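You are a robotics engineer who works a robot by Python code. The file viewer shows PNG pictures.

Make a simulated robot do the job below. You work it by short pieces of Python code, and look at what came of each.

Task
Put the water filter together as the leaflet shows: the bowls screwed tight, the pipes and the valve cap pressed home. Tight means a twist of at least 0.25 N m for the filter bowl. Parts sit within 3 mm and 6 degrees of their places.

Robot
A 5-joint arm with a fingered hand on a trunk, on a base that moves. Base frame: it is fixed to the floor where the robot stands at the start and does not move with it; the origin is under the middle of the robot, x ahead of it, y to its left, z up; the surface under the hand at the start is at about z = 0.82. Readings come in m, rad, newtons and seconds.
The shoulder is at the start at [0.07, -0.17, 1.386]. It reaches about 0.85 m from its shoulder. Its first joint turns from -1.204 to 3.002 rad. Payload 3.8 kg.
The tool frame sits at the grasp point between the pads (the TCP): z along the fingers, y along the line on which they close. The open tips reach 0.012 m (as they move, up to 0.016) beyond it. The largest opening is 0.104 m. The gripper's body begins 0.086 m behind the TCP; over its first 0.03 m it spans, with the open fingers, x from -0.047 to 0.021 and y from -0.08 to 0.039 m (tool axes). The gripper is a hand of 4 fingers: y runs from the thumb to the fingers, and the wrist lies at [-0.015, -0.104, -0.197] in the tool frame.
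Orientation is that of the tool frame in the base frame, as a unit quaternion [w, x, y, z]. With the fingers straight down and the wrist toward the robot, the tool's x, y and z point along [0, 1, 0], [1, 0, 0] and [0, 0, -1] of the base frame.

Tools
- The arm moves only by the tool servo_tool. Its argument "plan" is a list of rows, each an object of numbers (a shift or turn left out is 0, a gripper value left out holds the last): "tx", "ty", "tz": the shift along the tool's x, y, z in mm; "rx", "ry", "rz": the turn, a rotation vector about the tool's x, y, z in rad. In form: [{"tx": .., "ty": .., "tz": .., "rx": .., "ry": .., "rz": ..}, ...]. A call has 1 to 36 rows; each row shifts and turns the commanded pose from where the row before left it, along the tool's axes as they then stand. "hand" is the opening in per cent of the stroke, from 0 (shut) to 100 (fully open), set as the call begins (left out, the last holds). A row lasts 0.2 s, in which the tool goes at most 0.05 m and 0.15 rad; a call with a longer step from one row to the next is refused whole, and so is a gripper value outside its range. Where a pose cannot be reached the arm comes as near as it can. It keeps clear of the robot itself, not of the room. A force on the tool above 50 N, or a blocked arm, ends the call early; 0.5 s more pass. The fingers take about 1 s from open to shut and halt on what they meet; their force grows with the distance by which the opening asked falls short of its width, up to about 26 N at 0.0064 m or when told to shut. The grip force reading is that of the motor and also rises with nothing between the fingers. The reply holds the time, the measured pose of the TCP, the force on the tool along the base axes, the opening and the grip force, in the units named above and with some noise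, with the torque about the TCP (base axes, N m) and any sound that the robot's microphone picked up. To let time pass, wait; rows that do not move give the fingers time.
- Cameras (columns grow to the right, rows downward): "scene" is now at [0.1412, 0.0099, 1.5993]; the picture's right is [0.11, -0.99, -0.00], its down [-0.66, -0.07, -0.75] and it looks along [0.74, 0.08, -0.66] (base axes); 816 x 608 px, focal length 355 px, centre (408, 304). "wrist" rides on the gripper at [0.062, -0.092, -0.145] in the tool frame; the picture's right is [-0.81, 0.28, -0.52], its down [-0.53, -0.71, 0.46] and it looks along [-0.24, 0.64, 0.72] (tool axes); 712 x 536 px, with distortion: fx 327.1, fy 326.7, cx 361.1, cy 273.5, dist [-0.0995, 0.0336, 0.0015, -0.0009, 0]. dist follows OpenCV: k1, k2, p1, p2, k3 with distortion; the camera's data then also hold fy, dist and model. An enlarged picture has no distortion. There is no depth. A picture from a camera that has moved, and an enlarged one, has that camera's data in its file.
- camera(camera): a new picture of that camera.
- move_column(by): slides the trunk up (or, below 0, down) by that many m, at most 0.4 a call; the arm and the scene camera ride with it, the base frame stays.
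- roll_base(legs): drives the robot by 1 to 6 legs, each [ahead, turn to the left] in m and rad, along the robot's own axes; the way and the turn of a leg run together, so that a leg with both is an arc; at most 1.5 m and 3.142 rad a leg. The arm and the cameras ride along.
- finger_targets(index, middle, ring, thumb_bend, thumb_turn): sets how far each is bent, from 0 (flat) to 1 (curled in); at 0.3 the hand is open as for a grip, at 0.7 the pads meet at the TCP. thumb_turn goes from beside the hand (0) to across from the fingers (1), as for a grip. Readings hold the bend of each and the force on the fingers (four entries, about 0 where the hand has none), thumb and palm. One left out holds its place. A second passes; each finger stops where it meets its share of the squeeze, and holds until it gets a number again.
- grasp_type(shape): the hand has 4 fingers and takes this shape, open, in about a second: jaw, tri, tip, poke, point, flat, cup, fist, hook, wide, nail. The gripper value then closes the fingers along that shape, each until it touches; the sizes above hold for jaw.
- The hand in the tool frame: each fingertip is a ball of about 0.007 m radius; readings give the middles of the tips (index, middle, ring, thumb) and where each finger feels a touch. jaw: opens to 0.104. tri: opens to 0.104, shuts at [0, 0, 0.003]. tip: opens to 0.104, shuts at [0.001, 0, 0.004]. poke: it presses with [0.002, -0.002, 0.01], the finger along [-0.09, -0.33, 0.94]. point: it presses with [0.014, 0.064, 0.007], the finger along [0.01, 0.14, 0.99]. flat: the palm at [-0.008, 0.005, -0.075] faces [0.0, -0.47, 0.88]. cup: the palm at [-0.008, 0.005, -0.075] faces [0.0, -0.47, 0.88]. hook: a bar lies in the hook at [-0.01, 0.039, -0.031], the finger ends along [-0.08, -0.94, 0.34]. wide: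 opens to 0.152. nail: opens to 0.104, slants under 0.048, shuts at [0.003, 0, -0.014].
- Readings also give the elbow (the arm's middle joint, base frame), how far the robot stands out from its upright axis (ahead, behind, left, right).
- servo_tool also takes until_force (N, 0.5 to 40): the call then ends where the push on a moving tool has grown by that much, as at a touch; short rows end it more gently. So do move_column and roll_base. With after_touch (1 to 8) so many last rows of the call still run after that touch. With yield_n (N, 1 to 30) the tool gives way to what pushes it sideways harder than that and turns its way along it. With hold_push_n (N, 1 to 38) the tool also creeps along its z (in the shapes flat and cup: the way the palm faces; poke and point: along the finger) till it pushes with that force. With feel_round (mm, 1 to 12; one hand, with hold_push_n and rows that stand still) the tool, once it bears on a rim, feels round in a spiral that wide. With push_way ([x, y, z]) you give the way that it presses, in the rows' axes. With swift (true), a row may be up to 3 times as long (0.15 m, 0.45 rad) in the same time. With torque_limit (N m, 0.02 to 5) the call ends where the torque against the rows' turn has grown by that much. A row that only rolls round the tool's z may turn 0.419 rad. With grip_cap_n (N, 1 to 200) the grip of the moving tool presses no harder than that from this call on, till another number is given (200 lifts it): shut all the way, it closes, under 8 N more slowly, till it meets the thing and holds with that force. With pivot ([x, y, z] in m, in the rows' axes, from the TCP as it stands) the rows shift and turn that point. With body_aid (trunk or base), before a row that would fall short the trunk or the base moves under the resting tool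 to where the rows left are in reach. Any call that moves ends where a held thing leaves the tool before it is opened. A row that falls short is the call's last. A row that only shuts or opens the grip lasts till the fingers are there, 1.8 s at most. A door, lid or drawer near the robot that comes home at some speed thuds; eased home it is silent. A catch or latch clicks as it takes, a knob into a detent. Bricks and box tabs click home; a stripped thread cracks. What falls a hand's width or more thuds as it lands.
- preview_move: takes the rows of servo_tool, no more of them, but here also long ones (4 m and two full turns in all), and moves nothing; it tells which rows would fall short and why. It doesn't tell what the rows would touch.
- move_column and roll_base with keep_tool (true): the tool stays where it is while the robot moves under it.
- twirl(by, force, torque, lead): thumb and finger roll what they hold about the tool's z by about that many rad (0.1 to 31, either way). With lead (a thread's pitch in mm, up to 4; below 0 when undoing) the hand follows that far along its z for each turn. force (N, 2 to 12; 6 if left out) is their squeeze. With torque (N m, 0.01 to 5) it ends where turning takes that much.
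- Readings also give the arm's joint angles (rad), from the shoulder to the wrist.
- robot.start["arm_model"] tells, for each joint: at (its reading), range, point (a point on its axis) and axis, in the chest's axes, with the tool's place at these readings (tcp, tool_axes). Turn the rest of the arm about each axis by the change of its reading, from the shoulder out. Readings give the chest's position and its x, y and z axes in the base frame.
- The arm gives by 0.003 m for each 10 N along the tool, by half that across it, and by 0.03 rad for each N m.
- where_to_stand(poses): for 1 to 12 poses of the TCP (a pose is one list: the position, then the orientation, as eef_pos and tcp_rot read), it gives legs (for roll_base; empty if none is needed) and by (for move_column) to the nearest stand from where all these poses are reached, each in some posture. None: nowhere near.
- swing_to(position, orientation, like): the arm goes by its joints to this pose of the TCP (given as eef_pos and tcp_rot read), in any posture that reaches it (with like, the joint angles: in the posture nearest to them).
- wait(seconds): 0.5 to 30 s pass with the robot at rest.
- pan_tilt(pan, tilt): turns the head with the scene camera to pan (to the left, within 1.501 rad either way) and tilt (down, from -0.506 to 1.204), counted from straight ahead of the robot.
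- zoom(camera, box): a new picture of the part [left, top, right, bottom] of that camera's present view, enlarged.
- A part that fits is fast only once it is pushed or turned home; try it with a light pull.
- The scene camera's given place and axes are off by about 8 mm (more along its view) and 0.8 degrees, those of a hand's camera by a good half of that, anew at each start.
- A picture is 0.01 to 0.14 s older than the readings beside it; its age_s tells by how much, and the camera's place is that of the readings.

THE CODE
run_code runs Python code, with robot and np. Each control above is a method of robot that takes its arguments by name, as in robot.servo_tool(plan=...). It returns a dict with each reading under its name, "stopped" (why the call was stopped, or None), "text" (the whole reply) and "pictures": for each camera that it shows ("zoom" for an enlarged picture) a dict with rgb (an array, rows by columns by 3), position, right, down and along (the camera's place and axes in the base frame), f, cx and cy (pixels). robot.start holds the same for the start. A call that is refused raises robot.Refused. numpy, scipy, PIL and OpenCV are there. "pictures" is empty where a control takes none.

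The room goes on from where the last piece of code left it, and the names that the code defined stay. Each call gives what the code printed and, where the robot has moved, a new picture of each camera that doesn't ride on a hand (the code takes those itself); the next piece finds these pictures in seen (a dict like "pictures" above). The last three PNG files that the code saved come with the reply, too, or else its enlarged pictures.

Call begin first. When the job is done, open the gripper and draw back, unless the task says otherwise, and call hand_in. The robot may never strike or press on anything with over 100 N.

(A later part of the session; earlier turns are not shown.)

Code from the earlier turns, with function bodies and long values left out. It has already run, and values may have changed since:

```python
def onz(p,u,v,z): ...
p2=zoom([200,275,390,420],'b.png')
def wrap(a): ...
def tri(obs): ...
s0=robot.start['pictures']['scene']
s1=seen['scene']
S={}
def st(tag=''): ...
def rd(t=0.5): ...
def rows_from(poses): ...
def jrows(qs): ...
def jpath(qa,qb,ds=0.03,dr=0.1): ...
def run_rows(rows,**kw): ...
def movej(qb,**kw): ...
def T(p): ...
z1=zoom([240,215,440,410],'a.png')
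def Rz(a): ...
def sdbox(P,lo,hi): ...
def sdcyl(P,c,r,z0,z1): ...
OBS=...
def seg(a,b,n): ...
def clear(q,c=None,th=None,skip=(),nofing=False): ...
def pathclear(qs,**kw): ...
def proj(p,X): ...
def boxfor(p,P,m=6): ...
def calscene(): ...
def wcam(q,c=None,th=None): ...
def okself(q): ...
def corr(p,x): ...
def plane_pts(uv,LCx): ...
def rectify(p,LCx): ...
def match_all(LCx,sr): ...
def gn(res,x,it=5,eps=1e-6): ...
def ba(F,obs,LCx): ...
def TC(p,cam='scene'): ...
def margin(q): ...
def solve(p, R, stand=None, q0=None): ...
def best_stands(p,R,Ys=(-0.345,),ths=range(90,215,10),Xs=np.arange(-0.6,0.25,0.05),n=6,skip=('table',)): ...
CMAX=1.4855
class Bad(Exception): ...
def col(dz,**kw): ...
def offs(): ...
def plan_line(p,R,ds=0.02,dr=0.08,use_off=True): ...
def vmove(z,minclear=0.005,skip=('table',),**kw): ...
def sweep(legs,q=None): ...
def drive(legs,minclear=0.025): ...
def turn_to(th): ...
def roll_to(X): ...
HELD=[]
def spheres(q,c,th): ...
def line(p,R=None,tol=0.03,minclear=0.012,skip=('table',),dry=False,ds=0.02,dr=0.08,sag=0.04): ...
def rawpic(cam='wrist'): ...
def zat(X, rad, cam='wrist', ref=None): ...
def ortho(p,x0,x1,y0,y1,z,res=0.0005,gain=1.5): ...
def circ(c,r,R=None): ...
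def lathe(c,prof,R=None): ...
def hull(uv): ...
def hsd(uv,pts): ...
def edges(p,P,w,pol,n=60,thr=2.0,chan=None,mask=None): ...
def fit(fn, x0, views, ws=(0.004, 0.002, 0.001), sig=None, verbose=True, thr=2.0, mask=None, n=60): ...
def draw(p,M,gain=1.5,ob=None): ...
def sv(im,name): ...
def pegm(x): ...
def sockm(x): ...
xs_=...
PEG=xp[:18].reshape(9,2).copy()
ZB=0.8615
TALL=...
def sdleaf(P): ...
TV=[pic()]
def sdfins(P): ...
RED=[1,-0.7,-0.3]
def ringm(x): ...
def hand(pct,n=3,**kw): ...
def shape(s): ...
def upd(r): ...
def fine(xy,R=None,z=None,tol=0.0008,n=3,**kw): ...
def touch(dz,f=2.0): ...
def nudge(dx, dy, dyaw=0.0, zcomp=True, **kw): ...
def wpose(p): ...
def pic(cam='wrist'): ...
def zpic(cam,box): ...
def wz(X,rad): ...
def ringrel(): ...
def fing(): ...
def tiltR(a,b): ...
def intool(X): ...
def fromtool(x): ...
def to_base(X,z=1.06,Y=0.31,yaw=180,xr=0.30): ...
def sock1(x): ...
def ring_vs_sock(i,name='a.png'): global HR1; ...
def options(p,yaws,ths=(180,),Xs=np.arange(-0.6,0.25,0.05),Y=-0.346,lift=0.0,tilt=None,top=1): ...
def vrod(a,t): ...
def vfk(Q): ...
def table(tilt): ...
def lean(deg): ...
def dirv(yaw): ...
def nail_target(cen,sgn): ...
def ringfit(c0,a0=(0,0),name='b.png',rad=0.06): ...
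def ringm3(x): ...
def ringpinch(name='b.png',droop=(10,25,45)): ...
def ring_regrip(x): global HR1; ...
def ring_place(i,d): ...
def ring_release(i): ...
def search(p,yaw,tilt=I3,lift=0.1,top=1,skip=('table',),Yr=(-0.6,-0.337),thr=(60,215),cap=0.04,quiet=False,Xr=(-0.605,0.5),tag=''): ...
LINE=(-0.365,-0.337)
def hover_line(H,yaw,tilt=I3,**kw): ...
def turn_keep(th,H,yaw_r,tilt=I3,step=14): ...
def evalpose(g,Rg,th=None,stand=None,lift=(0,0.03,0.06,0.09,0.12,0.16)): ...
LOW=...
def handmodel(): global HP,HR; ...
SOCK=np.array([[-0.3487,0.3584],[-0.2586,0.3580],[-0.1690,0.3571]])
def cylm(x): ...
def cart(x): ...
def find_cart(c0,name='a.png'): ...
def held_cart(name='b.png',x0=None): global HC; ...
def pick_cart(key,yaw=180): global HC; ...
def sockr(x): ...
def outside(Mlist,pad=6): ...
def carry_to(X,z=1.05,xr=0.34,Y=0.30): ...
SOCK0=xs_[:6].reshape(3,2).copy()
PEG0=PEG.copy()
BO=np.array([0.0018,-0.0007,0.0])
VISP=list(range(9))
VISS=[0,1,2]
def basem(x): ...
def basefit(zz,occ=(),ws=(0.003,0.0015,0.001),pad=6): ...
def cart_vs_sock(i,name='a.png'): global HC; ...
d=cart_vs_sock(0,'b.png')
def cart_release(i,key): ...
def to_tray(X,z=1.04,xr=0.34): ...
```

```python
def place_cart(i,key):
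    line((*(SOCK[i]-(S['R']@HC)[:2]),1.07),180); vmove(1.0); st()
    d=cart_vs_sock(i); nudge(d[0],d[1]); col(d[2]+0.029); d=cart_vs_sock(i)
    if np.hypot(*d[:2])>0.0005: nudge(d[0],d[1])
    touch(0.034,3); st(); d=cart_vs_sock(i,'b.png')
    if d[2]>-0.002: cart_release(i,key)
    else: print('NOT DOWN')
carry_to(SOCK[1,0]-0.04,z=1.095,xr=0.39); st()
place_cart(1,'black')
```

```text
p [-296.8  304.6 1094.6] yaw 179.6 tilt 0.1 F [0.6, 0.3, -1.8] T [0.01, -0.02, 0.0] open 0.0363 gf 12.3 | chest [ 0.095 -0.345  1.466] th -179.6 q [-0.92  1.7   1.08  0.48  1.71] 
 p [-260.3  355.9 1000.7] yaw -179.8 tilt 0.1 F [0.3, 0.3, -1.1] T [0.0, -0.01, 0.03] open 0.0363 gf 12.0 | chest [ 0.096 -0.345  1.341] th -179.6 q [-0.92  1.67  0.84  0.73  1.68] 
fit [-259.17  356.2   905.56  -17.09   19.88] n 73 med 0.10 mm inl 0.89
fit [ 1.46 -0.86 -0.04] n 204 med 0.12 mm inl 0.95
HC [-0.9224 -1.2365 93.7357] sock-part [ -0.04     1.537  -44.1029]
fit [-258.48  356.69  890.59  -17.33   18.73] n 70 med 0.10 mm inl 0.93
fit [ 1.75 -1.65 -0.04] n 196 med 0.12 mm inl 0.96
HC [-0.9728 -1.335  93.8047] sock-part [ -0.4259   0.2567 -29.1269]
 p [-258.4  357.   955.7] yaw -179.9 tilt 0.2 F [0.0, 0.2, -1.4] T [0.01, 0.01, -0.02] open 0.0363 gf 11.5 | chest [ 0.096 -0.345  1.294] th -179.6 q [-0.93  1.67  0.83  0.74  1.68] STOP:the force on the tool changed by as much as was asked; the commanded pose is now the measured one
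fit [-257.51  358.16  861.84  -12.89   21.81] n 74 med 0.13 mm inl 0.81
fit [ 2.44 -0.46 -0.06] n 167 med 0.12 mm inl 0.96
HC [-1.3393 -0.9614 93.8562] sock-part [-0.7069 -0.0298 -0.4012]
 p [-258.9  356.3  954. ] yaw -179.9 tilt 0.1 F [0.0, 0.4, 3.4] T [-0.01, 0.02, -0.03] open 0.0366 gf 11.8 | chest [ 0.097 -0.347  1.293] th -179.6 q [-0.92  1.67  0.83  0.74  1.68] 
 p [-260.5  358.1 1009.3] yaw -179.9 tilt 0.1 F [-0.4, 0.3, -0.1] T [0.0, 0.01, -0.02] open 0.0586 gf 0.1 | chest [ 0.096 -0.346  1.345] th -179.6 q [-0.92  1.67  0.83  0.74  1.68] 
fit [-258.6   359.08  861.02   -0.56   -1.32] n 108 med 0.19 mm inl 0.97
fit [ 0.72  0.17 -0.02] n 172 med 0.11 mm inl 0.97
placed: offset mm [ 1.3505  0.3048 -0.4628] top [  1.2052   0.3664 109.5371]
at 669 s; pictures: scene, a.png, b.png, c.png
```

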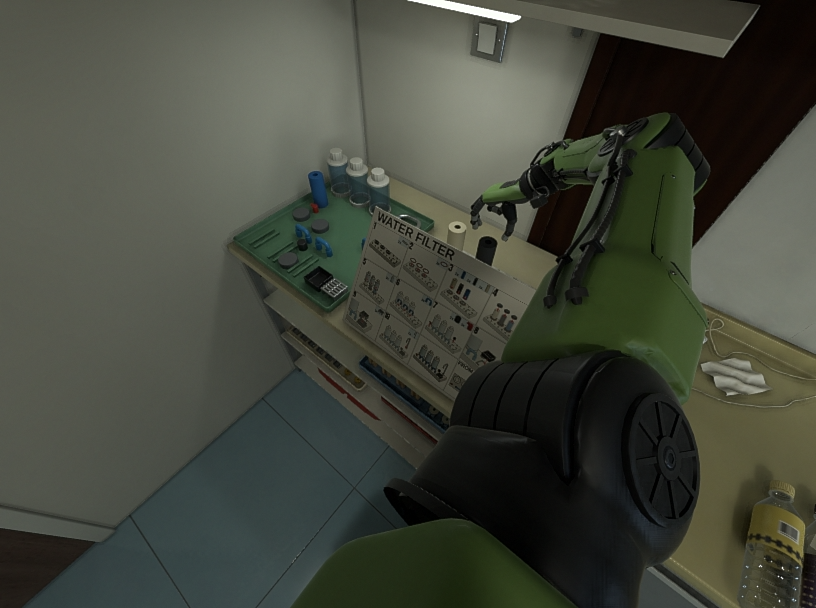

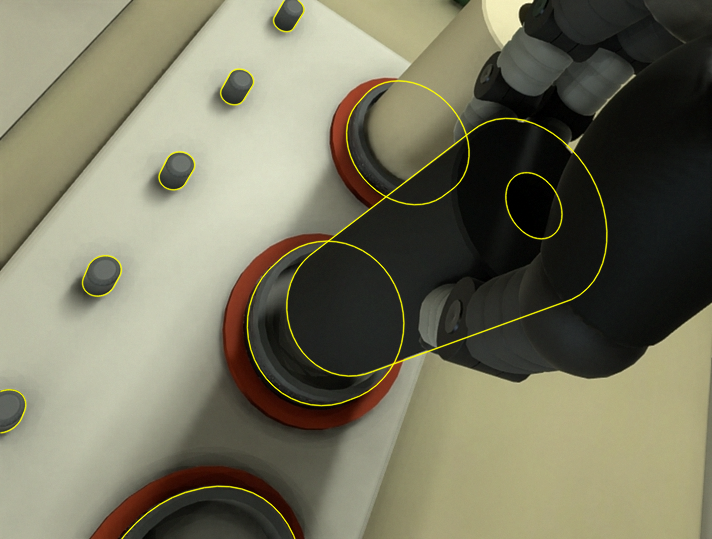

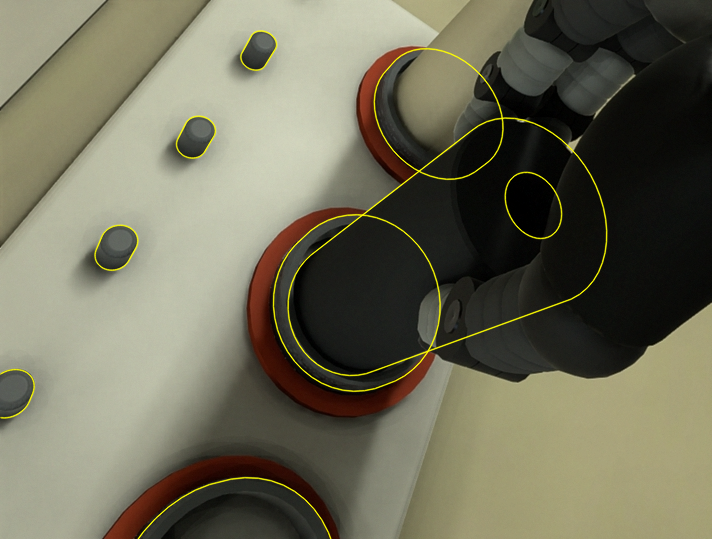

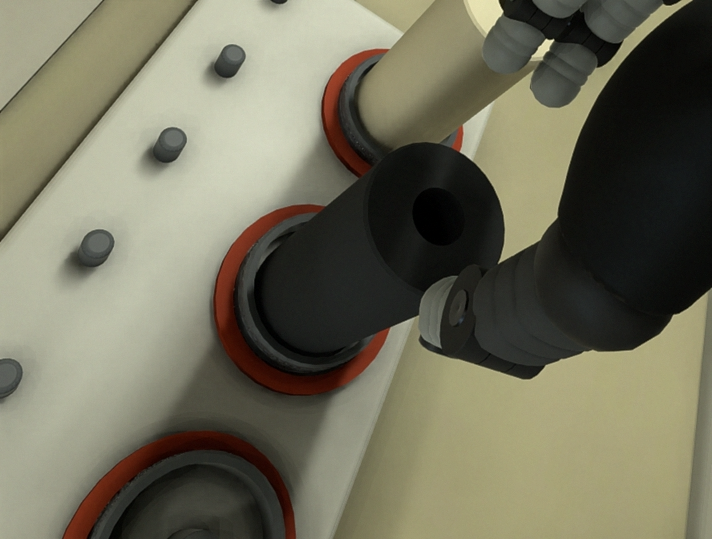

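```python
print('cab',tri([(TC(s0),564,51),(TC(s1),672,118)]),tri([(TC(s0),561,33),(TC(s1),682,106)]))
to_tray(-0.49)
TALL['blue']=((-0.853,0.319),0.023,0.936)
x,zz=pick_cart('blue')
```

```text
cab (array([0.1454, 0.2834, 1.5378]), np.float64(0.0025395037790901945)) (array([0.1444, 0.2666, 1.5623]), np.float64(0.002253215724055189))
fit [-853.71  322.71  826.47    0.      0.03] n 113 med 0.18 mm inl 0.97
fit [-854.85  322.48  826.46    0.01    0.03] n 111 med 0.18 mm inl 0.99
[ 0.0003 -0.0001]
 p [-855.5  322.   918.5] yaw -179.8 tilt 0.3 F [-0.5, 0.4, 0.3] T [0.02, 0.0, 0.05] open 0.062 gf 0.0 | chest [-0.493 -0.347  1.291] th 179.7 q [-0.92  1.66  1.01  0.57  1.66] 
 p [-855.4  322.   918.5] yaw -179.7 tilt 0.3 F [0.17, 0.04, 0.03] T [0.01, 0.0, 0.01] open 0.0377 gf 8.5 | chest [-0.493 -0.347  1.291] th 179.7 q [-0.92  1.66  1.01  0.57  1.66] 
  touch [[0.0084, 0.0195, 0.0039], [-0.0084, 0.0196, 0.0038], None, [-0.0021, -0.0241, 0.0038]] ff [3.5, 4.8, 0.0, 0.0, 8.3, 0.1] tips [[9.1, 23.0, 4.1], [-8.7, 25.1, 4.2], [-24.4, -3.8, -66.2], [-0.3, -30.2, 3.2]]
 p [-854.6  323.   949.2] yaw -179.7 tilt 0.4 F [0.0, -0.35, -0.97] T [0.0, -0.01, -0.01] open 0.0364 gf 11.8 | chest [-0.493 -0.345  1.319] th 179.7 q [-0.92  1.66  1.    0.58  1.66] 
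fit [-851.68  323.61  856.75   -0.25    9.7 ] n 87 med 0.10 mm inl 0.89
HC [-0.99   -3.3344 92.4279]
at 695 s; pictures: scene, a.png, b.png
```

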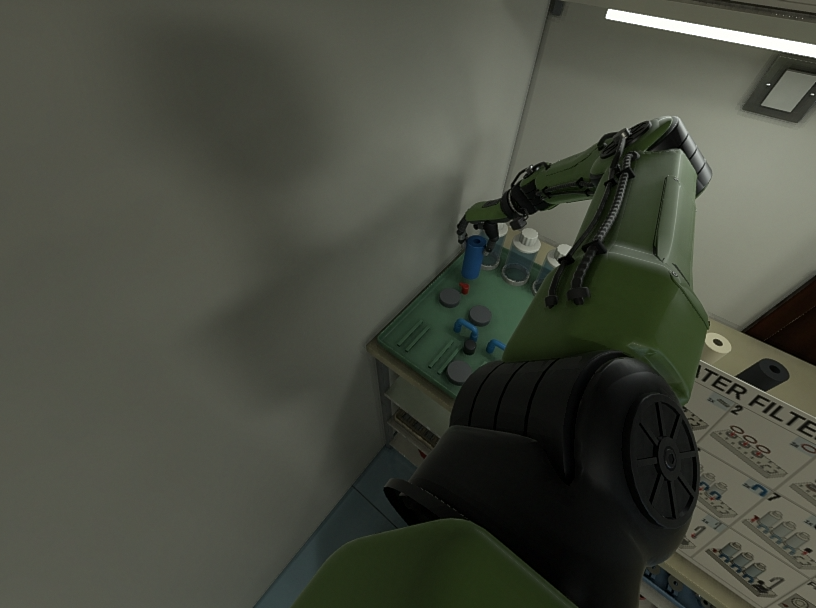

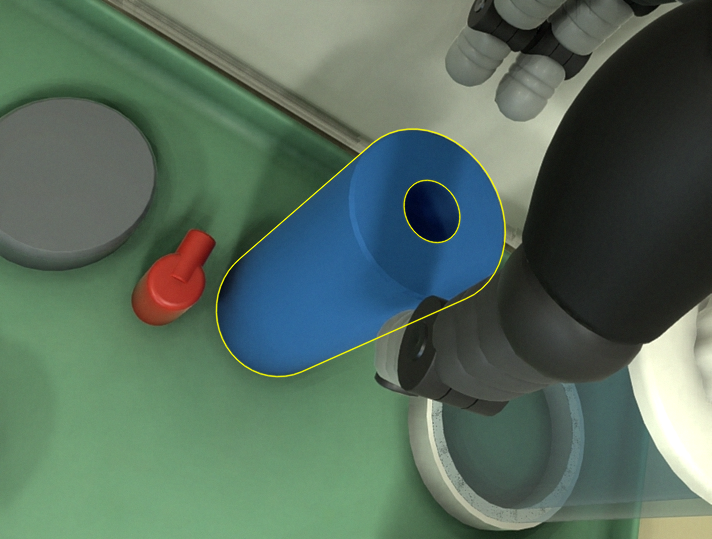

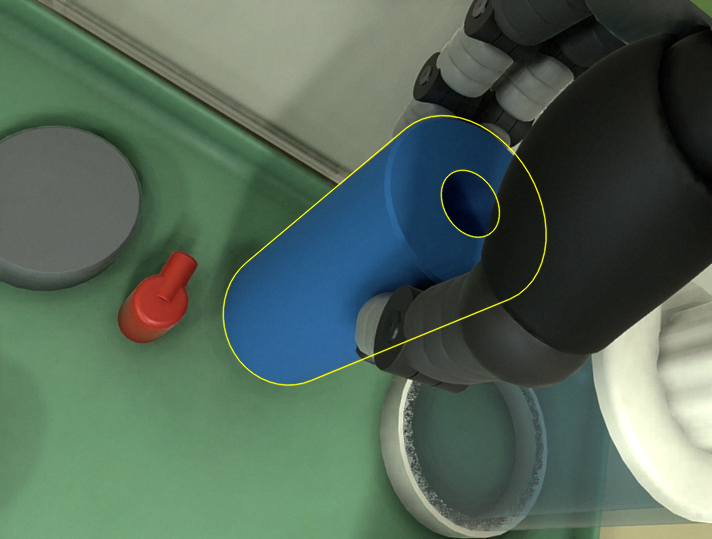

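```python
OBS['cab']=lambda P:sdbox(P,[0.13,0.255,1.525],[2,0.62,2.2])
vmove(1.05); line((S['c'][0]-0.355,0.29,1.05),180); roll_to(-0.38)
carry_to(SOCK[2,0]-0.04,z=1.095,xr=0.39); st()
place_cart(2,'blue')
```

```text
p [-199.4  297.2 1095.2] yaw -179.9 tilt 0.3 F [-0.1, 0.0, -0.5] T [0.0, 0.05, 0.06] open 0.036 gf 12.3 | chest [ 0.193 -0.348  1.466] th -179.9 q [-0.93  1.71  1.1   0.47  1.71] 
 p [-170.3  356.6 1000.8] yaw -179.9 tilt 0.2 F [1.0, -0.5, -0.2] T [0.0, -0.02, -0.01] open 0.036 gf 12.2 | chest [ 0.194 -0.348  1.327] th -179.9 q [-0.92  1.7   0.82  0.75  1.7 ] 
fit [-168.54  355.06  907.31  -19.46    5.73] n 86 med 0.08 mm inl 0.87
fit [ 1.48 -0.25 -0.08] n 199 med 0.17 mm inl 0.92
HC [ 0.5948 -3.7982 92.4867] sock-part [ -0.77     2.3977 -45.8876]
fit [-167.52  357.43  891.65  -10.99    1.64] n 87 med 0.09 mm inl 0.90
fit [ 2.22 -1.01  0.02] n 190 med 0.12 mm inl 0.97
HC [-0.6357 -4.3332 92.5418] sock-part [ -1.0482  -0.7288 -30.1253]
 p [-173.3  357.8  953.7] yaw -179.7 tilt 0.4 F [-0.6, 0.4, 1.2] T [-0.01, 0.0, 0.01] open 0.0364 gf 11.7 | chest [ 0.194 -0.346  1.275] th -179.9 q [-0.92  1.71  0.8   0.77  1.71] STOP:the force on the tool changed by as much as was asked; the commanded pose is now the measured one
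fit [-168.7   357.5   861.02  -12.34   -3.75] n 84 med 0.13 mm inl 0.93
fit [ 2.3  -0.2  -0.05] n 141 med 0.15 mm inl 0.90
HC [-0.4486 -4.8812 92.5642] sock-part [0.2069 0.0017 0.4297]
 p [-172.5  357.9  952.4] yaw -179.9 tilt 0.3 F [-1.0, 0.9, 4.1] T [-0.02, -0.03, -0.03] open 0.0365 gf 12.4 | chest [ 0.195 -0.349  1.274] th -179.9 q [-0.92  1.71  0.81  0.76  1.71] 
 p [-174.4  358.  1008.3] yaw -179.9 tilt 0.6 F [1.0, 0.8, 0.1] T [0.01, 0.02, -0.02] open 0.0583 gf 0.0 | chest [ 0.194 -0.346  1.326] th -179.9 q [-0.92  1.71  0.8   0.78  1.72] 
fit [-168.28  357.01  861.37   -4.79  -10.34] n 106 med 0.16 mm inl 0.91
fit [ 1.06 -1.08 -0.03] n 174 med 0.16 mm inl 0.96
placed: offset mm [ 1.4553  0.3767 -0.0942] top [  0.3183   0.9033 109.8986]
at 729 s; pictures: scene, a.png, b.png, c.png
```

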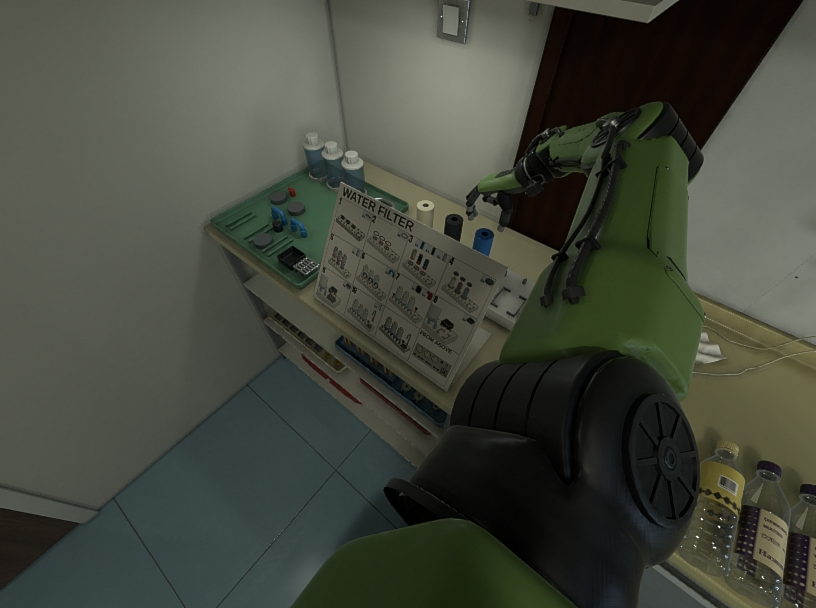

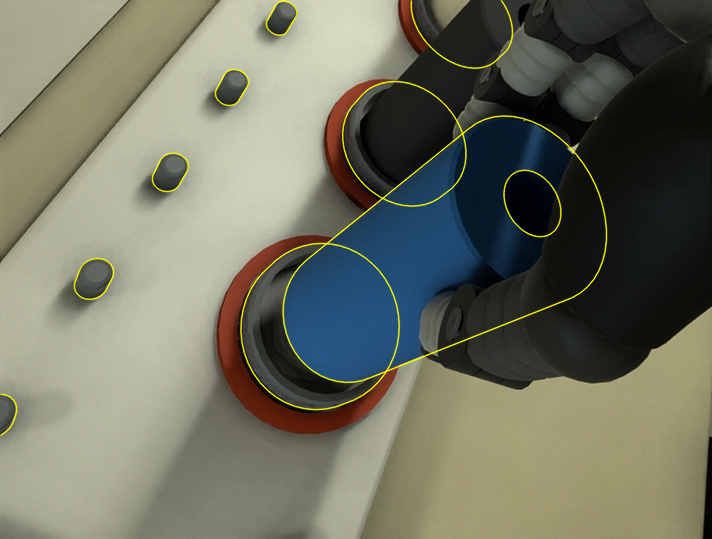

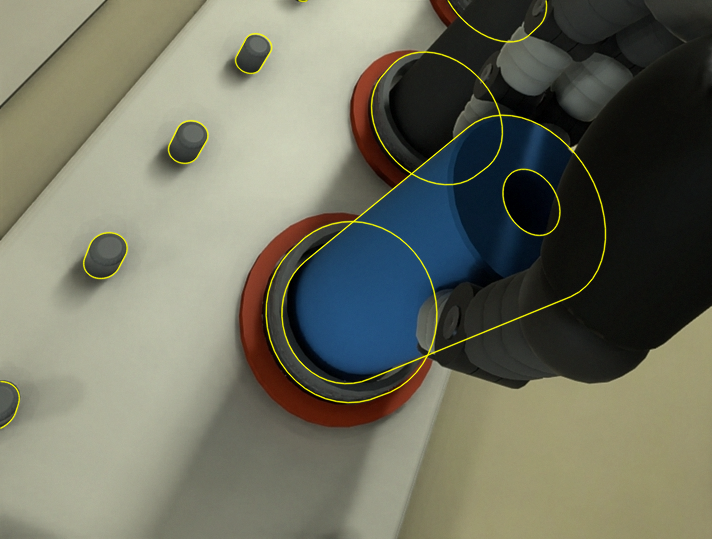

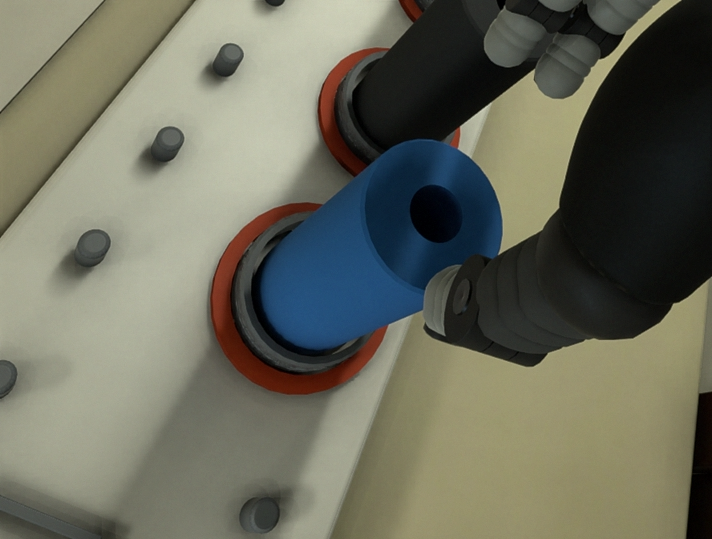

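```python
to_tray(-0.42)
line((-0.76,0.24,0.93),180); rd(); DA=[wz([-0.80,0.24,0.835],0.07)]; r0=pic()
line((-0.72,0.13,0.93),185); rd(); DA.append(wz([-0.72,0.09,0.835],0.065)); DA.append(wz([-0.79,0.22,0.835],0.07))
def discm(x):
    r,h,ch=x[6:9]
    return [(lathe([x[2*i],x[2*i+1],0.8265],[(r-0.0005,0),(r,0.0005),(r,h-ch),(r-ch,h)]),0) for i in range(3)]
xd=fit(discm,[-0.854,0.238,-0.763,0.236,-0.7205,0.077,0.026,0.013,0.001],DA+[TV[0],TV[1],TC(z1),TC(p2)],ws=(0.005,0.003,0.0015,0.001))
sv(draw(DA[0],discm(xd),2),'a.png');sv(draw(DA[1],discm(xd),2),'b.png')
```

```text
fit [-852.89  236.53 -763.18  235.93 -719.14   74.85   26.83   15.55   -0.  ] n 551 med 0.43 mm inl 0.54
at 752 s; pictures: scene, a.png, b.png
```

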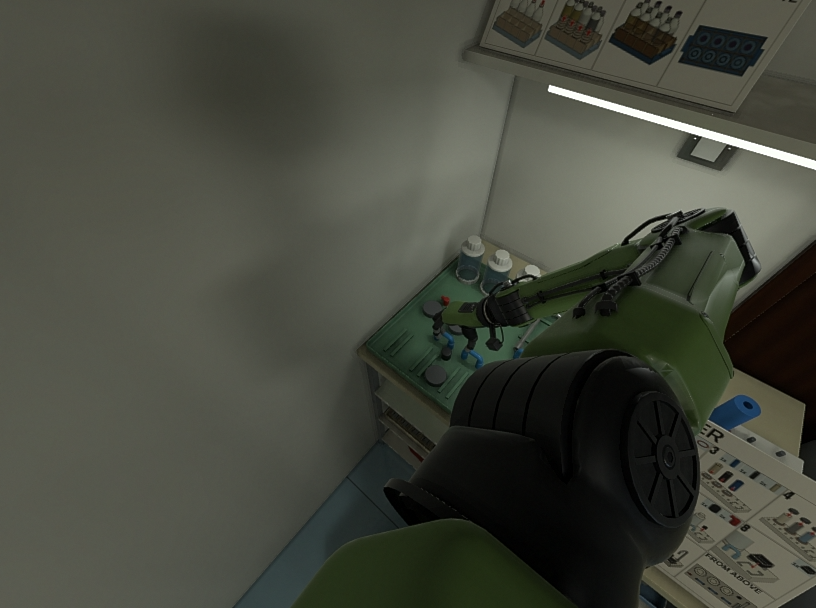

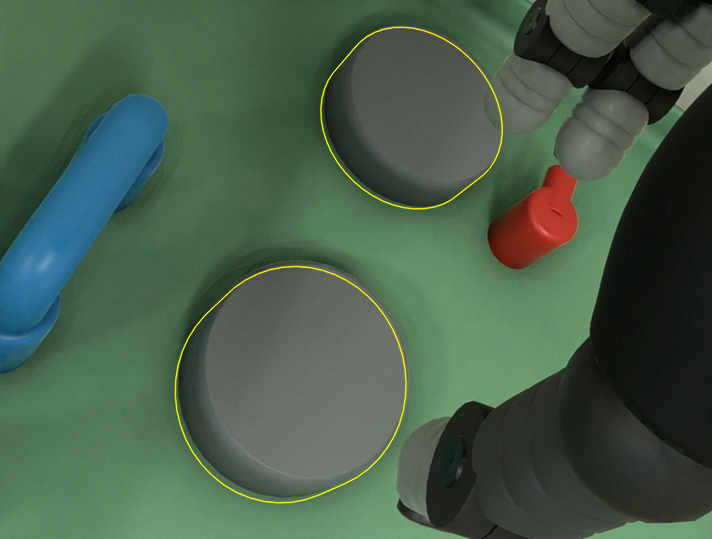

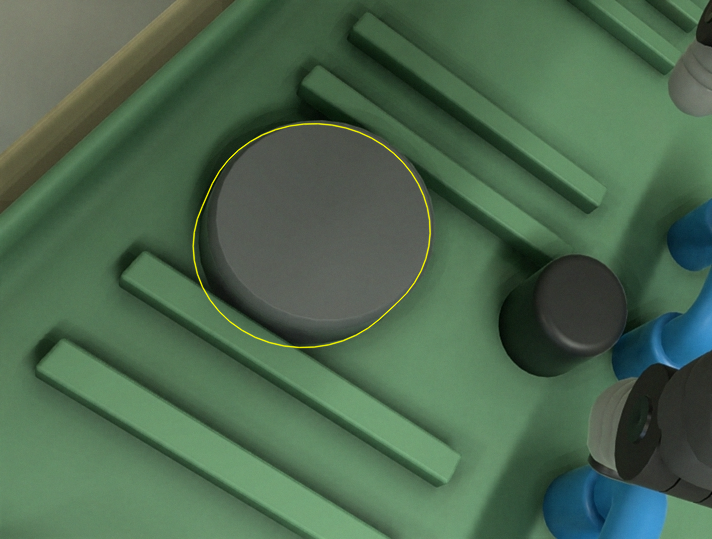

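```python
def disc(x):
    R=tiltR(x[3],x[4]); return [(lathe(x[:3],[(0.0262,0),(0.0267,0.0005),(0.0267,0.0145),(0.0252,0.016)],R),0)]
def find_disc(c0,name='a.png'):
    rd(); zz=wz([c0[0],c0[1],0.835],0.05)
    x=fit(disc,[c0[0],c0[1],0.8265,0,0],[zz],sig=[.01,.01,.0003,.001,.001],ws=(0.005,0.003,0.002,0.001),thr=1.0); sv(draw(zz,disc(x),2),name); return x
def pick_disc(c0,yaw=180,op=62,back=0.0):
    global HC
    hand(op,4); line((c0[0],c0[1],0.90),yaw); vmove(0.875); x=find_disc(c0)
    nudge(*(x[:2]-S['p'][:2]-back*dirv(yaw))); vmove(0.850,minclear=0.002); touch(S['p'][2]-0.8388,3); st(); fing()
    if S['p'][2]>0.8415: raise Bad('high')
    hand(0,8,grip_cap_n=9); st(); fing(); HC=intool([*S['p'][:2],0.8265]); col(0.03); rd(); st()
    HELD[:]=[(np.array([0.018*np.cos(a),0.018*np.sin(a),0.004]),0.009) for a in np.arange(6)*np.pi/3]
    zz=wz(S['p'],0.05); x=fit(disc,np.r_[fromtool(HC),0,0],[zz],sig=[.005,.005,.001,.03,.03],thr=1.0); HC=intool(x[:3]); print(HC*1000); sv(draw(zz,disc(x),2),'b.png')
pick_disc(xd[2:4])
carry_to(SOCK[2,0],z=1.05,xr=0.34)
line((*(SOCK[2]-(S['R']@HC)[:2]),1.05),180); vmove(1.015); st()
rd(); zz=wz(S['p']-[0,0,0.04],0.075); sv(draw(zz,cart(np.r_[SOCK[2],ZB,0,0])+disc(np.r_[fromtool(HC),0,0]),2),'c.png')
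```

```text
fit [-766.32  235.59  826.51    0.      0.  ] n 49 med 0.24 mm inl 0.69
 p [-764.8  235.   838.1] yaw -179.9 tilt 0.5 F [-0.3, 0.2, 0.6] T [-0.02, -0.02, -0.02] open 0.0642 gf 0.1 | chest [-0.419 -0.353  1.285] th -178.9 q [-0.92  1.52  1.31  0.26  1.53] 
  touch None ff [0.0, 0.1, 0.0, 0.0, 0.0, 0.1] tips [[9.0, 39.2, 4.5], [-9.3, 39.7, 4.0], [-24.9, -7.1, -55.5], [0.1, -39.8, 3.2]]
 p [-765.   235.2  838.4] yaw -179.9 tilt 0.4 F [-0.05, -0.1, 0.01] T [0.0, 0.01, -0.03] open 0.0471 gf 8.7 | chest [-0.419 -0.353  1.286] th -178.9 q [-0.92  1.52  1.31  0.26  1.53] 
  touch [[0.008, 0.0253, 0.0048], [-0.0079, 0.0259, 0.0032], None, [-0.0001, -0.0277, 0.0031]] ff [4.5, 4.8, 0.0, 0.0, 9.0, 0.0] tips [[8.7, 29.7, 4.7], [-9.1, 30.4, 4.0], [-25.4, -4.8, -64.5], [0.4, -33.6, 2.9]]
 p [-765.1  235.9  868.5] yaw -179.9 tilt 0.5 F [-0.48, 0.28, -0.71] T [0.01, 0.0, -0.01] open 0.0471 gf 9.2 | chest [-0.419 -0.353  1.317] th -178.9 q [-0.92  1.52  1.31  0.26  1.53] 
fit [-762.58  235.18  856.58    1.39    3.37] n 35 med 0.13 mm inl 0.86
[ 0.5639 -2.4948 11.9222]
 p [-174.6  357.6 1014.8] yaw -179.8 tilt 0.3 F [0.5, -0.5, -0.4] T [-0.03, 0.05, -0.03] open 0.0477 gf 8.9 | chest [ 0.175 -0.337  1.379] th -177.9 q [-0.93  1.61  0.84  0.71  1.63]
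at 783 s; pictures: scene, a.png, b.png, c.png
```

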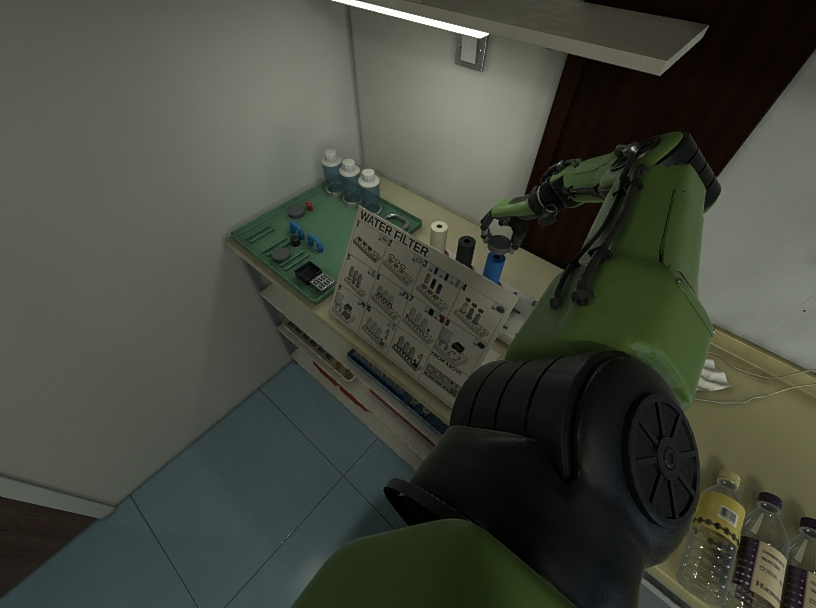

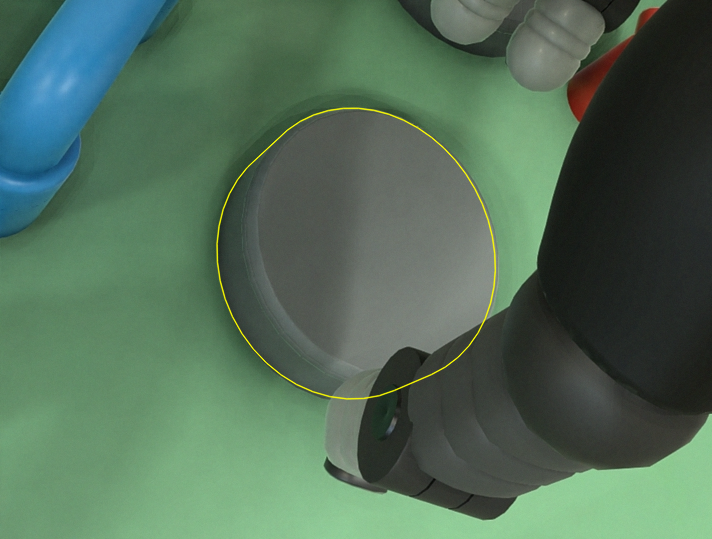

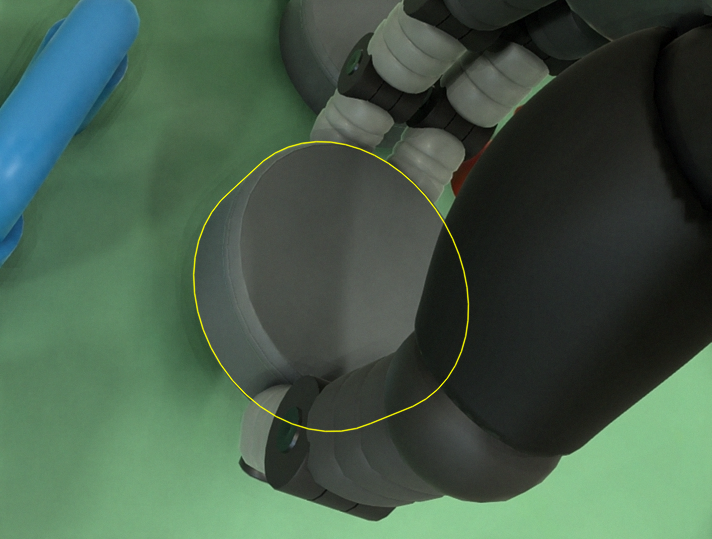

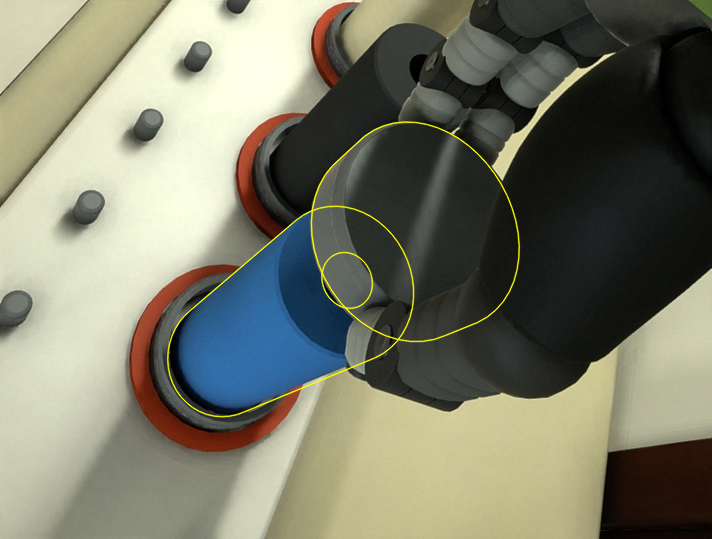

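```python
def roll_to(X,Yt=-0.35):
    dx=X-S['c'][0]
    if abs(dx)<0.01: return
    if abs(dx)>0.15 and abs(wrap(S['th']-np.pi))<0.1:
        want=np.pi+np.clip(np.arctan((Yt-S['c'][1])/dx),-0.05,0.05); a=wrap(want-S['th'])
        if abs(a)>0.012: drive([[0,a]],minclear=0.015)
    drive([[(X-S['c'][0])/np.cos(S['th']),0]],minclear=0.018)
def disc_vs_cart(i,name='a.png'):
    global HC
    rd(); zz=wz(S['p']-[0,0,0.045],0.075)
    a=fit(disc,np.r_[fromtool(HC),0,0],[zz],sig=[.003,.003,.0007,.02,.02],ws=(0.003,0.002,0.001),thr=1.0); HC=intool(a[:3])
    cm=lambda x:cart(x)[:1]
    b=fit(cm,[*SOCK[i],ZB,0,0],[zz],sig=[.005,.005,.0003,.004,.004],ws=(0.004,0.002,0.001),thr=1.0,mask=outside(disc(a)))
    t=b[:3]+tiltR(b[3],b[4])@[0,0,0.11]
    sv(draw(zz,disc(a)+cm(b),2),name); print('HC',HC*1000,'top-part',(t-a[:3])*1000); return t-a[:3]
d=disc_vs_cart(2); nudge(d[0],d[1]); col(d[2]+0.008); d=disc_vs_cart(2)
if np.hypot(*d[:2])>0.0005: nudge(d[0],d[1])
z0=S['p'][2]+d[2]; touch(0.026,3); st(); print('sunk',(z0-S['p'][2])*1000); d=disc_vs_cart(2,'b.png')
```

```text
fit [-171.76  356.58 1002.99    0.61    1.18] n 35 med 0.15 mm inl 0.83
fit [-168.52  356.51  861.5     0.04   -0.03] n 26 med 0.20 mm inl 0.73
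HC [ 0.8082 -2.7425 11.9123] top-part [  3.2315  -0.0734 -31.4918]
fit [-167.58  356.5   979.31    0.16    1.15] n 37 med 0.10 mm inl 0.86
fit [-167.77  356.31  861.5    -0.01    0.01] n 25 med 0.21 mm inl 0.80
HC [ 0.4439 -2.8648 11.8895] top-part [-0.192  -0.1874 -7.8143]
 p [-171.9  358.5  970.3] yaw -179.8 tilt 0.4 F [-0.3, 1.3, 2.2] T [0.0, -0.02, -0.01] open 0.0472 gf 8.6 | chest [ 0.174 -0.337  1.336] th -177.9 q [-0.93  1.6   0.85  0.71  1.62] STOP:the force on the tool changed by as much as was asked; the commanded pose is now the measured one
sunk 13.08568801378196
fit [-168.22  356.98  958.44    0.28    1.27] n 36 med 0.10 mm inl 0.89
fit [-168.7   357.21  861.5    -0.02   -0.01] n 20 med 0.14 mm inl 0.95
HC [ 0.3204 -2.843  11.8584] top-part [-0.4791  0.2276 13.0556]
at 789 s; pictures: scene, a.png, b.png
```

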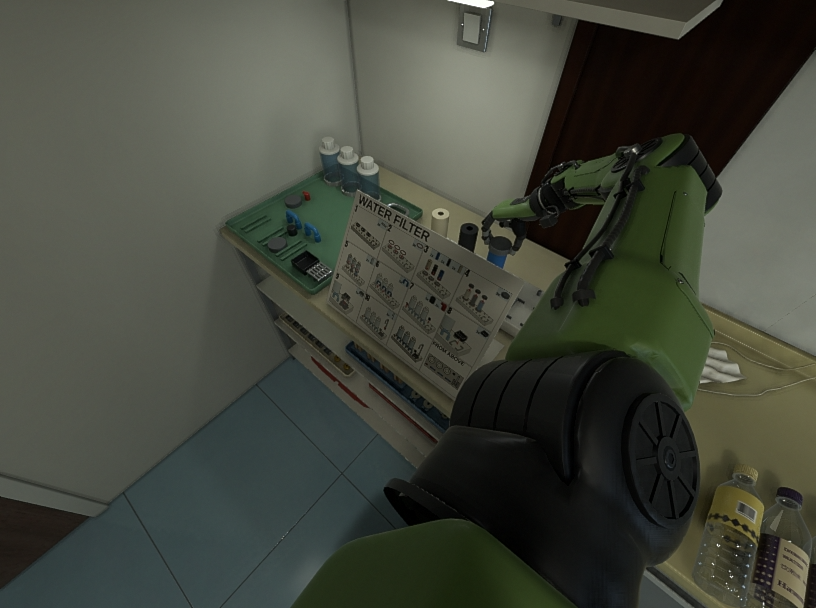

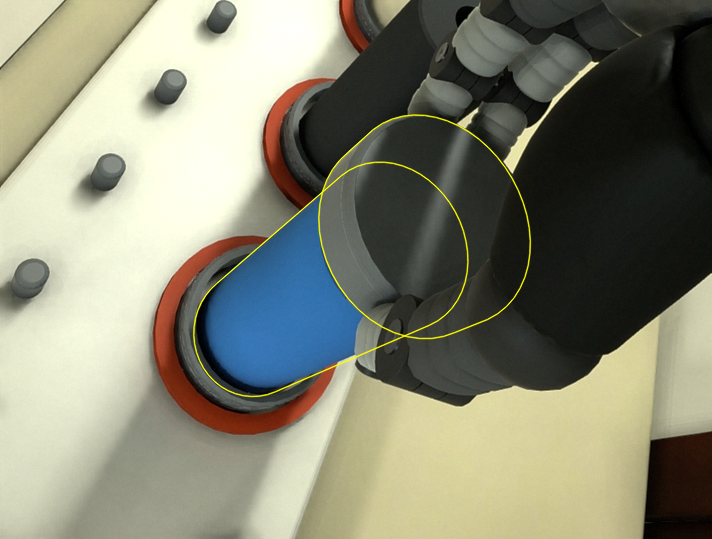

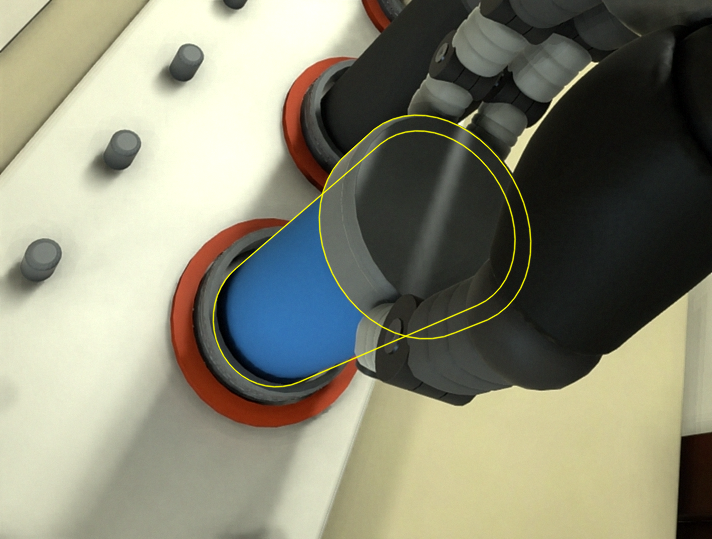

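```python
def disc_release(i):
    touch(0.003,5); st(); hand(62,5); HELD[:]=[]; col(0.045); rd(); zz=wz([*SOCK[i],0.94],0.08)
    a=fit(disc,[*SOCK[i],0.9585,0,0],[zz],sig=[.005,.005,.003,.03,.03],thr=1.0); sv(draw(zz,[],2),'c.png'); TALL['s%d'%i]=(tuple(SOCK[i]),0.027,0.976)
def place_disc(i):
    line((*(SOCK[i]-(S['R']@HC)[:2]),1.04),180); vmove(1.012)
    d=disc_vs_cart(i); nudge(d[0],d[1]); col(d[2]+0.008); d=disc_vs_cart(i)
    if np.hypot(*d[:2])>0.0005: nudge(d[0],d[1])
    z0=S['p'][2]+d[2]; touch(0.026,3); st(); print('sunk',(z0-S['p'][2])*1000)
    if z0-S['p'][2]>0.011: disc_release(i)
    else: d=disc_vs_cart(i); print('NOT DOWN')
disc_release(2)
to_tray(-0.47)
pick_disc(xd[0:2],yaw=172)
carry_to(SOCK[1,0],z=1.05,xr=0.34); place_disc(1)
```

```text
p [-171.8  359.2  969.8] yaw -179.8 tilt 0.1 F [0.1, -0.9, 2.9] T [-0.01, -0.01, -0.03] open 0.0469 gf 8.9 | chest [ 0.175 -0.337  1.335] th -177.9 q [-0.92  1.6   0.84  0.71  1.63] STOP:the force on the tool changed by as much as was asked; the commanded pose is now the measured one
fit [-167.67  357.45  959.64    1.87    3.89] n 51 med 0.18 mm inl 0.84
fit [-856.02  235.64  826.51    0.      0.  ] n 49 med 0.32 mm inl 0.76
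 p [-856.6  236.8  837.5] yaw 171.9 tilt 0.2 F [0.2, -0.6, 0.2] T [-0.01, 0.0, 0.02] open 0.0653 gf 0.0 | chest [-0.479 -0.347  1.27 ] th -179.2 q [-0.94  1.62  1.39  0.09  1.74] 
  touch None ff [0.0, 0.2, 0.1, 0.0, 0.1, 0.0] tips [[8.9, 38.6, 4.3], [-9.0, 38.2, 3.6], [-25.4, -6.7, -55.2], [0.5, -41.4, 2.8]]
 p [-856.6  236.8  837.6] yaw 171.9 tilt 0.2 F [0.02, 0.1, 0.01] T [-0.02, 0.0, 0.01] open 0.0472 gf 9.1 | chest [-0.479 -0.347  1.27 ] th -179.2 q [-0.94  1.62  1.39  0.09  1.74] 
  touch [[0.0082, 0.0238, 0.0036], [-0.0078, 0.0255, 0.0042], None, [0.0002, -0.0281, 0.0032]] ff [4.4, 4.6, 0.0, 0.1, 9.2, 0.0] tips [[9.1, 28.9, 3.7], [-9.4, 29.5, 4.8], [-25.1, -4.4, -64.7], [0.4, -33.3, 3.7]]
 p [-855.   236.3  867.9] yaw 171.9 tilt 0.3 F [0.01, 0.08, -0.02] T [-0.02, 0.01, -0.01] open 0.0472 gf 8.8 | chest [-0.479 -0.349  1.299] th -179.2 q [-0.94  1.61  1.39  0.09  1.74] 
fit [-851.83  235.35  856.75    1.74    2.45] n 37 med 0.10 mm inl 0.84
[ 0.507  -3.2161 11.163 ]
fit [-255.43  357.28  999.45    0.14    1.32] n 34 med 0.12 mm inl 0.91
fit [-258.21  359.06  861.5    -0.03   -0.04] n 32 med 0.17 mm inl 0.66
HC [ 0.1067 -3.8429 11.1572] top-part [ -2.7809   1.7917 -27.9471]
fit [-256.43  357.83  980.55    0.47    1.22] n 34 med 0.12 mm inl 0.94
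fit [-257.26  358.75  861.5    -0.03   -0.02] n 24 med 0.15 mm inl 0.79
HC [ 0.5292 -4.1325 11.1516] top-part [-0.834   0.9149 -9.0508]
 p [-262.5  358.7  969.6] yaw -179.8 tilt 0.0 F [-0.2, 0.3, 0.3] T [0.0, 0.0, -0.01] open 0.0474 gf 8.6 | chest [ 0.081 -0.346  1.319] th -179.2 q [-0.92  1.63  0.82  0.75  1.64] STOP:the force on the tool changed by as much as was asked; the commanded pose is now the measured one
sunk 12.549177215164908
 p [-262.8  358.8  969.1] yaw -179.7 tilt 0.2 F [-1.4, -0.1, 1.8] T [0.01, 0.0, 0.01] open 0.0474 gf 8.9 | chest [ 0.08  -0.346  1.316] th -179.2 q [-0.92  1.64  0.81  0.76  1.64] STOP:the force on the tool changed by as much as was asked; the commanded pose is now the measured one
fit [-258.99  358.05  959.78    1.95    2.88] n 51 med 0.25 mm inl 0.86
at 847 s; pictures: scene, b.png, a.png, c.png
```

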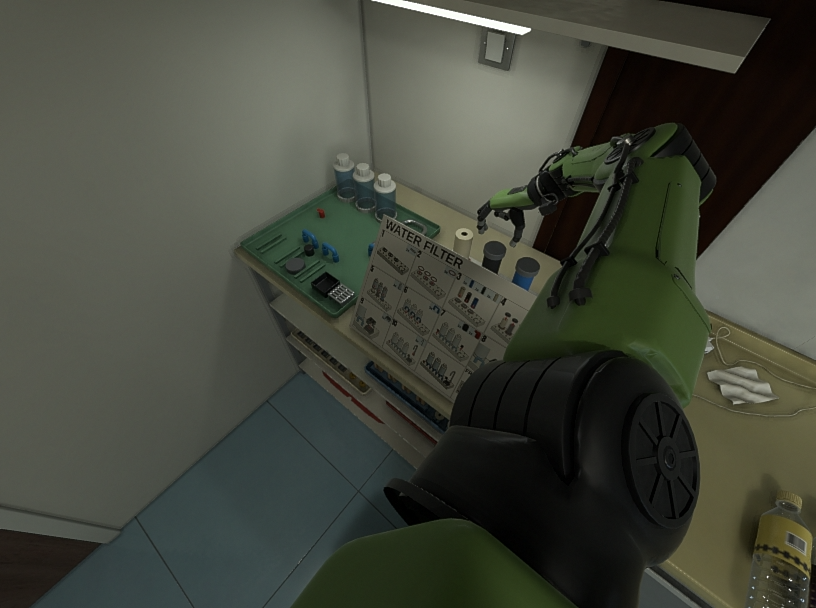

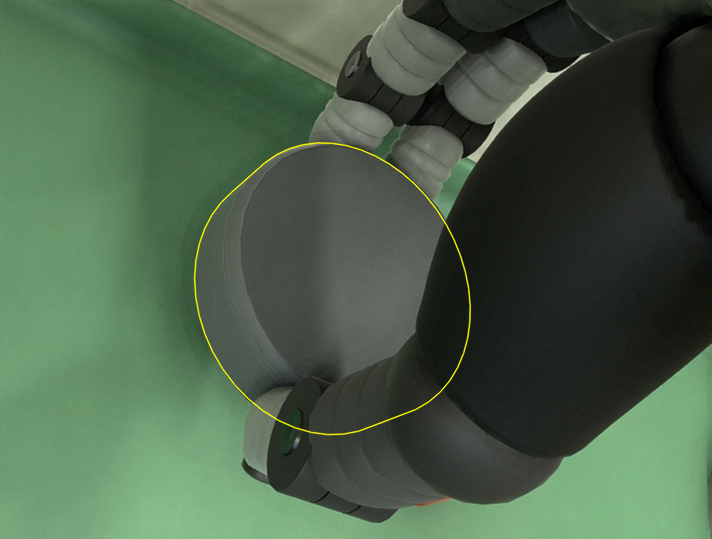

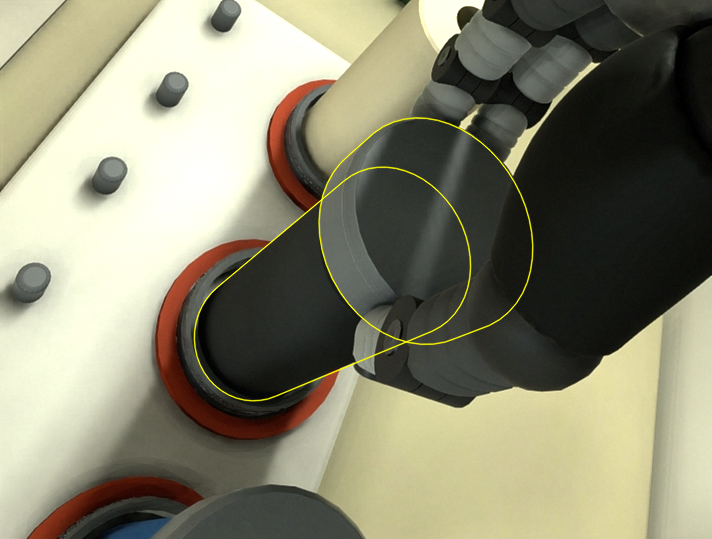

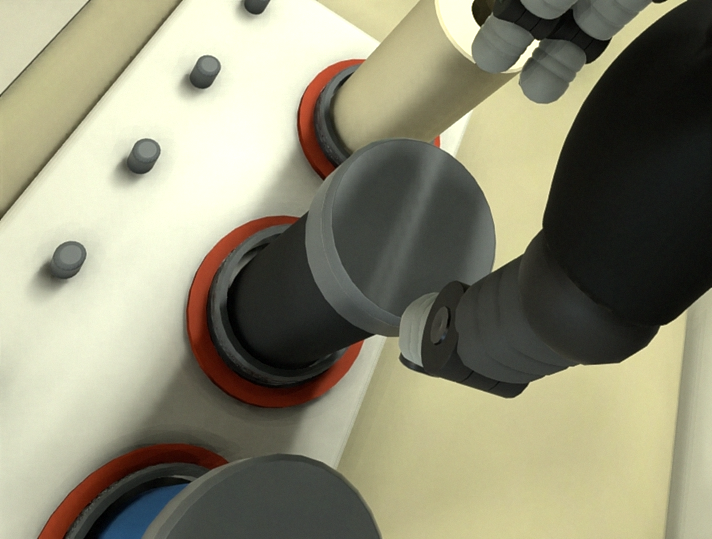

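```python
p=DA[1]
print('rail R',onz(p,143,250,0.8345),onz(p,460,455,0.8345),'rail L',onz(p,302,85,0.8345),onz(p,520,255,0.8345),'rim',onz(p,95,150,0.843),onz(p,200,55,0.843),'cap',onz(p,581,300,0.85))
for yaw in (245,255,265): search((-0.719,0.075,0.8385),yaw,lift=0.15,Yr=LINE,thr=(180,180),top=2,skip=('table','low'))
```

```text
rail R [-0.6935  0.0466  0.8345] [-0.692   0.135   0.8345] rail L [-0.7512  0.0483  0.8345] [-0.746   0.1233  0.8345] rim [-0.7036  0.0254  0.843 ] [-0.7373  0.0263  0.843 ] cap [-0.7368  0.1407  0.85  ]
 245 arm=0.114 hand=(0.12, 'leaf', 28) X=-0.38 Y=-0.351 cz=1.26 th=180 sv=0.124 q=[-1.08  1.85  1.56  0.61  0.86]
 245 arm=0.112 hand=(0.12, 'leaf', 28) X=-0.372 Y=-0.35 cz=1.26 th=180 sv=0.124 q=[-1.06  1.87  1.56  0.62  0.88]
 255 arm=0.123 hand=(0.132, 'leaf', 28) X=-0.358 Y=-0.349 cz=1.24 th=180 sv=0.121 q=[-1.08  1.97  1.5   0.75  0.82]
 255 arm=0.12 hand=(0.132, 'leaf', 28) X=-0.351 Y=-0.347 cz=1.23 th=180 sv=0.12 q=[-1.06  1.98  1.5   0.76  0.83]
 265 arm=0.13 hand=(0.148, 'leaf', 28) X=-0.336 Y=-0.344 cz=1.21 th=180 sv=0.116 q=[-1.08  2.08  1.44  0.89  0.76]
 265 arm=0.127 hand=(0.148, 'leaf', 28) X=-0.33 Y=-0.342 cz=1.21 th=180 sv=0.115 q=[-1.06  2.09  1.44  0.89  0.78]
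at 847 s; pictures: none, as the robot has not moved
```

```python
LOW['cap']=([-0.748,0.128,0.8],[-0.722,0.154,0.85])
to_tray(-0.315)
line((-0.70,0.20,0.97),200); line((-0.72,0.10,0.93),235)
pick_disc((-0.7205,0.075),yaw=260,op=59,back=0.002)
```

```text
fit [-721.66   77.91  826.51   -0.      0.  ] n 49 med 0.33 mm inl 0.76
Traceback (most recent call last):
  File "code94", line 5, in <module>
    pick_disc((-0.7205,0.075),yaw=260,op=59,back=0.002)
    ~~~~~~~~~^^^^^^^^^^^^^^^^^^^^^^^^^^^^^^^^^^^^^^^^^^
  File "code90", line 10, in pick_disc
    nudge(*(x[:2]-S['p'][:2]-back*dirv(yaw))); vmove(0.850,minclear=0.002); touch(S['p'][2]-0.8388,3); st(); fing()
                                               ~~~~~^^^^^^^^^^^^^^^^^^^^^^
  File "code22", line 55, in vmove
    if w[0]<minclear: raise Bad('clearance %s'%(w,))
                      ^^^^^^^^^^^^^^^^^^^^^^^^^^^^^^
Bad: clearance (0.0013, 'low', 12)
at 875 s; pictures: scene, a.png
```

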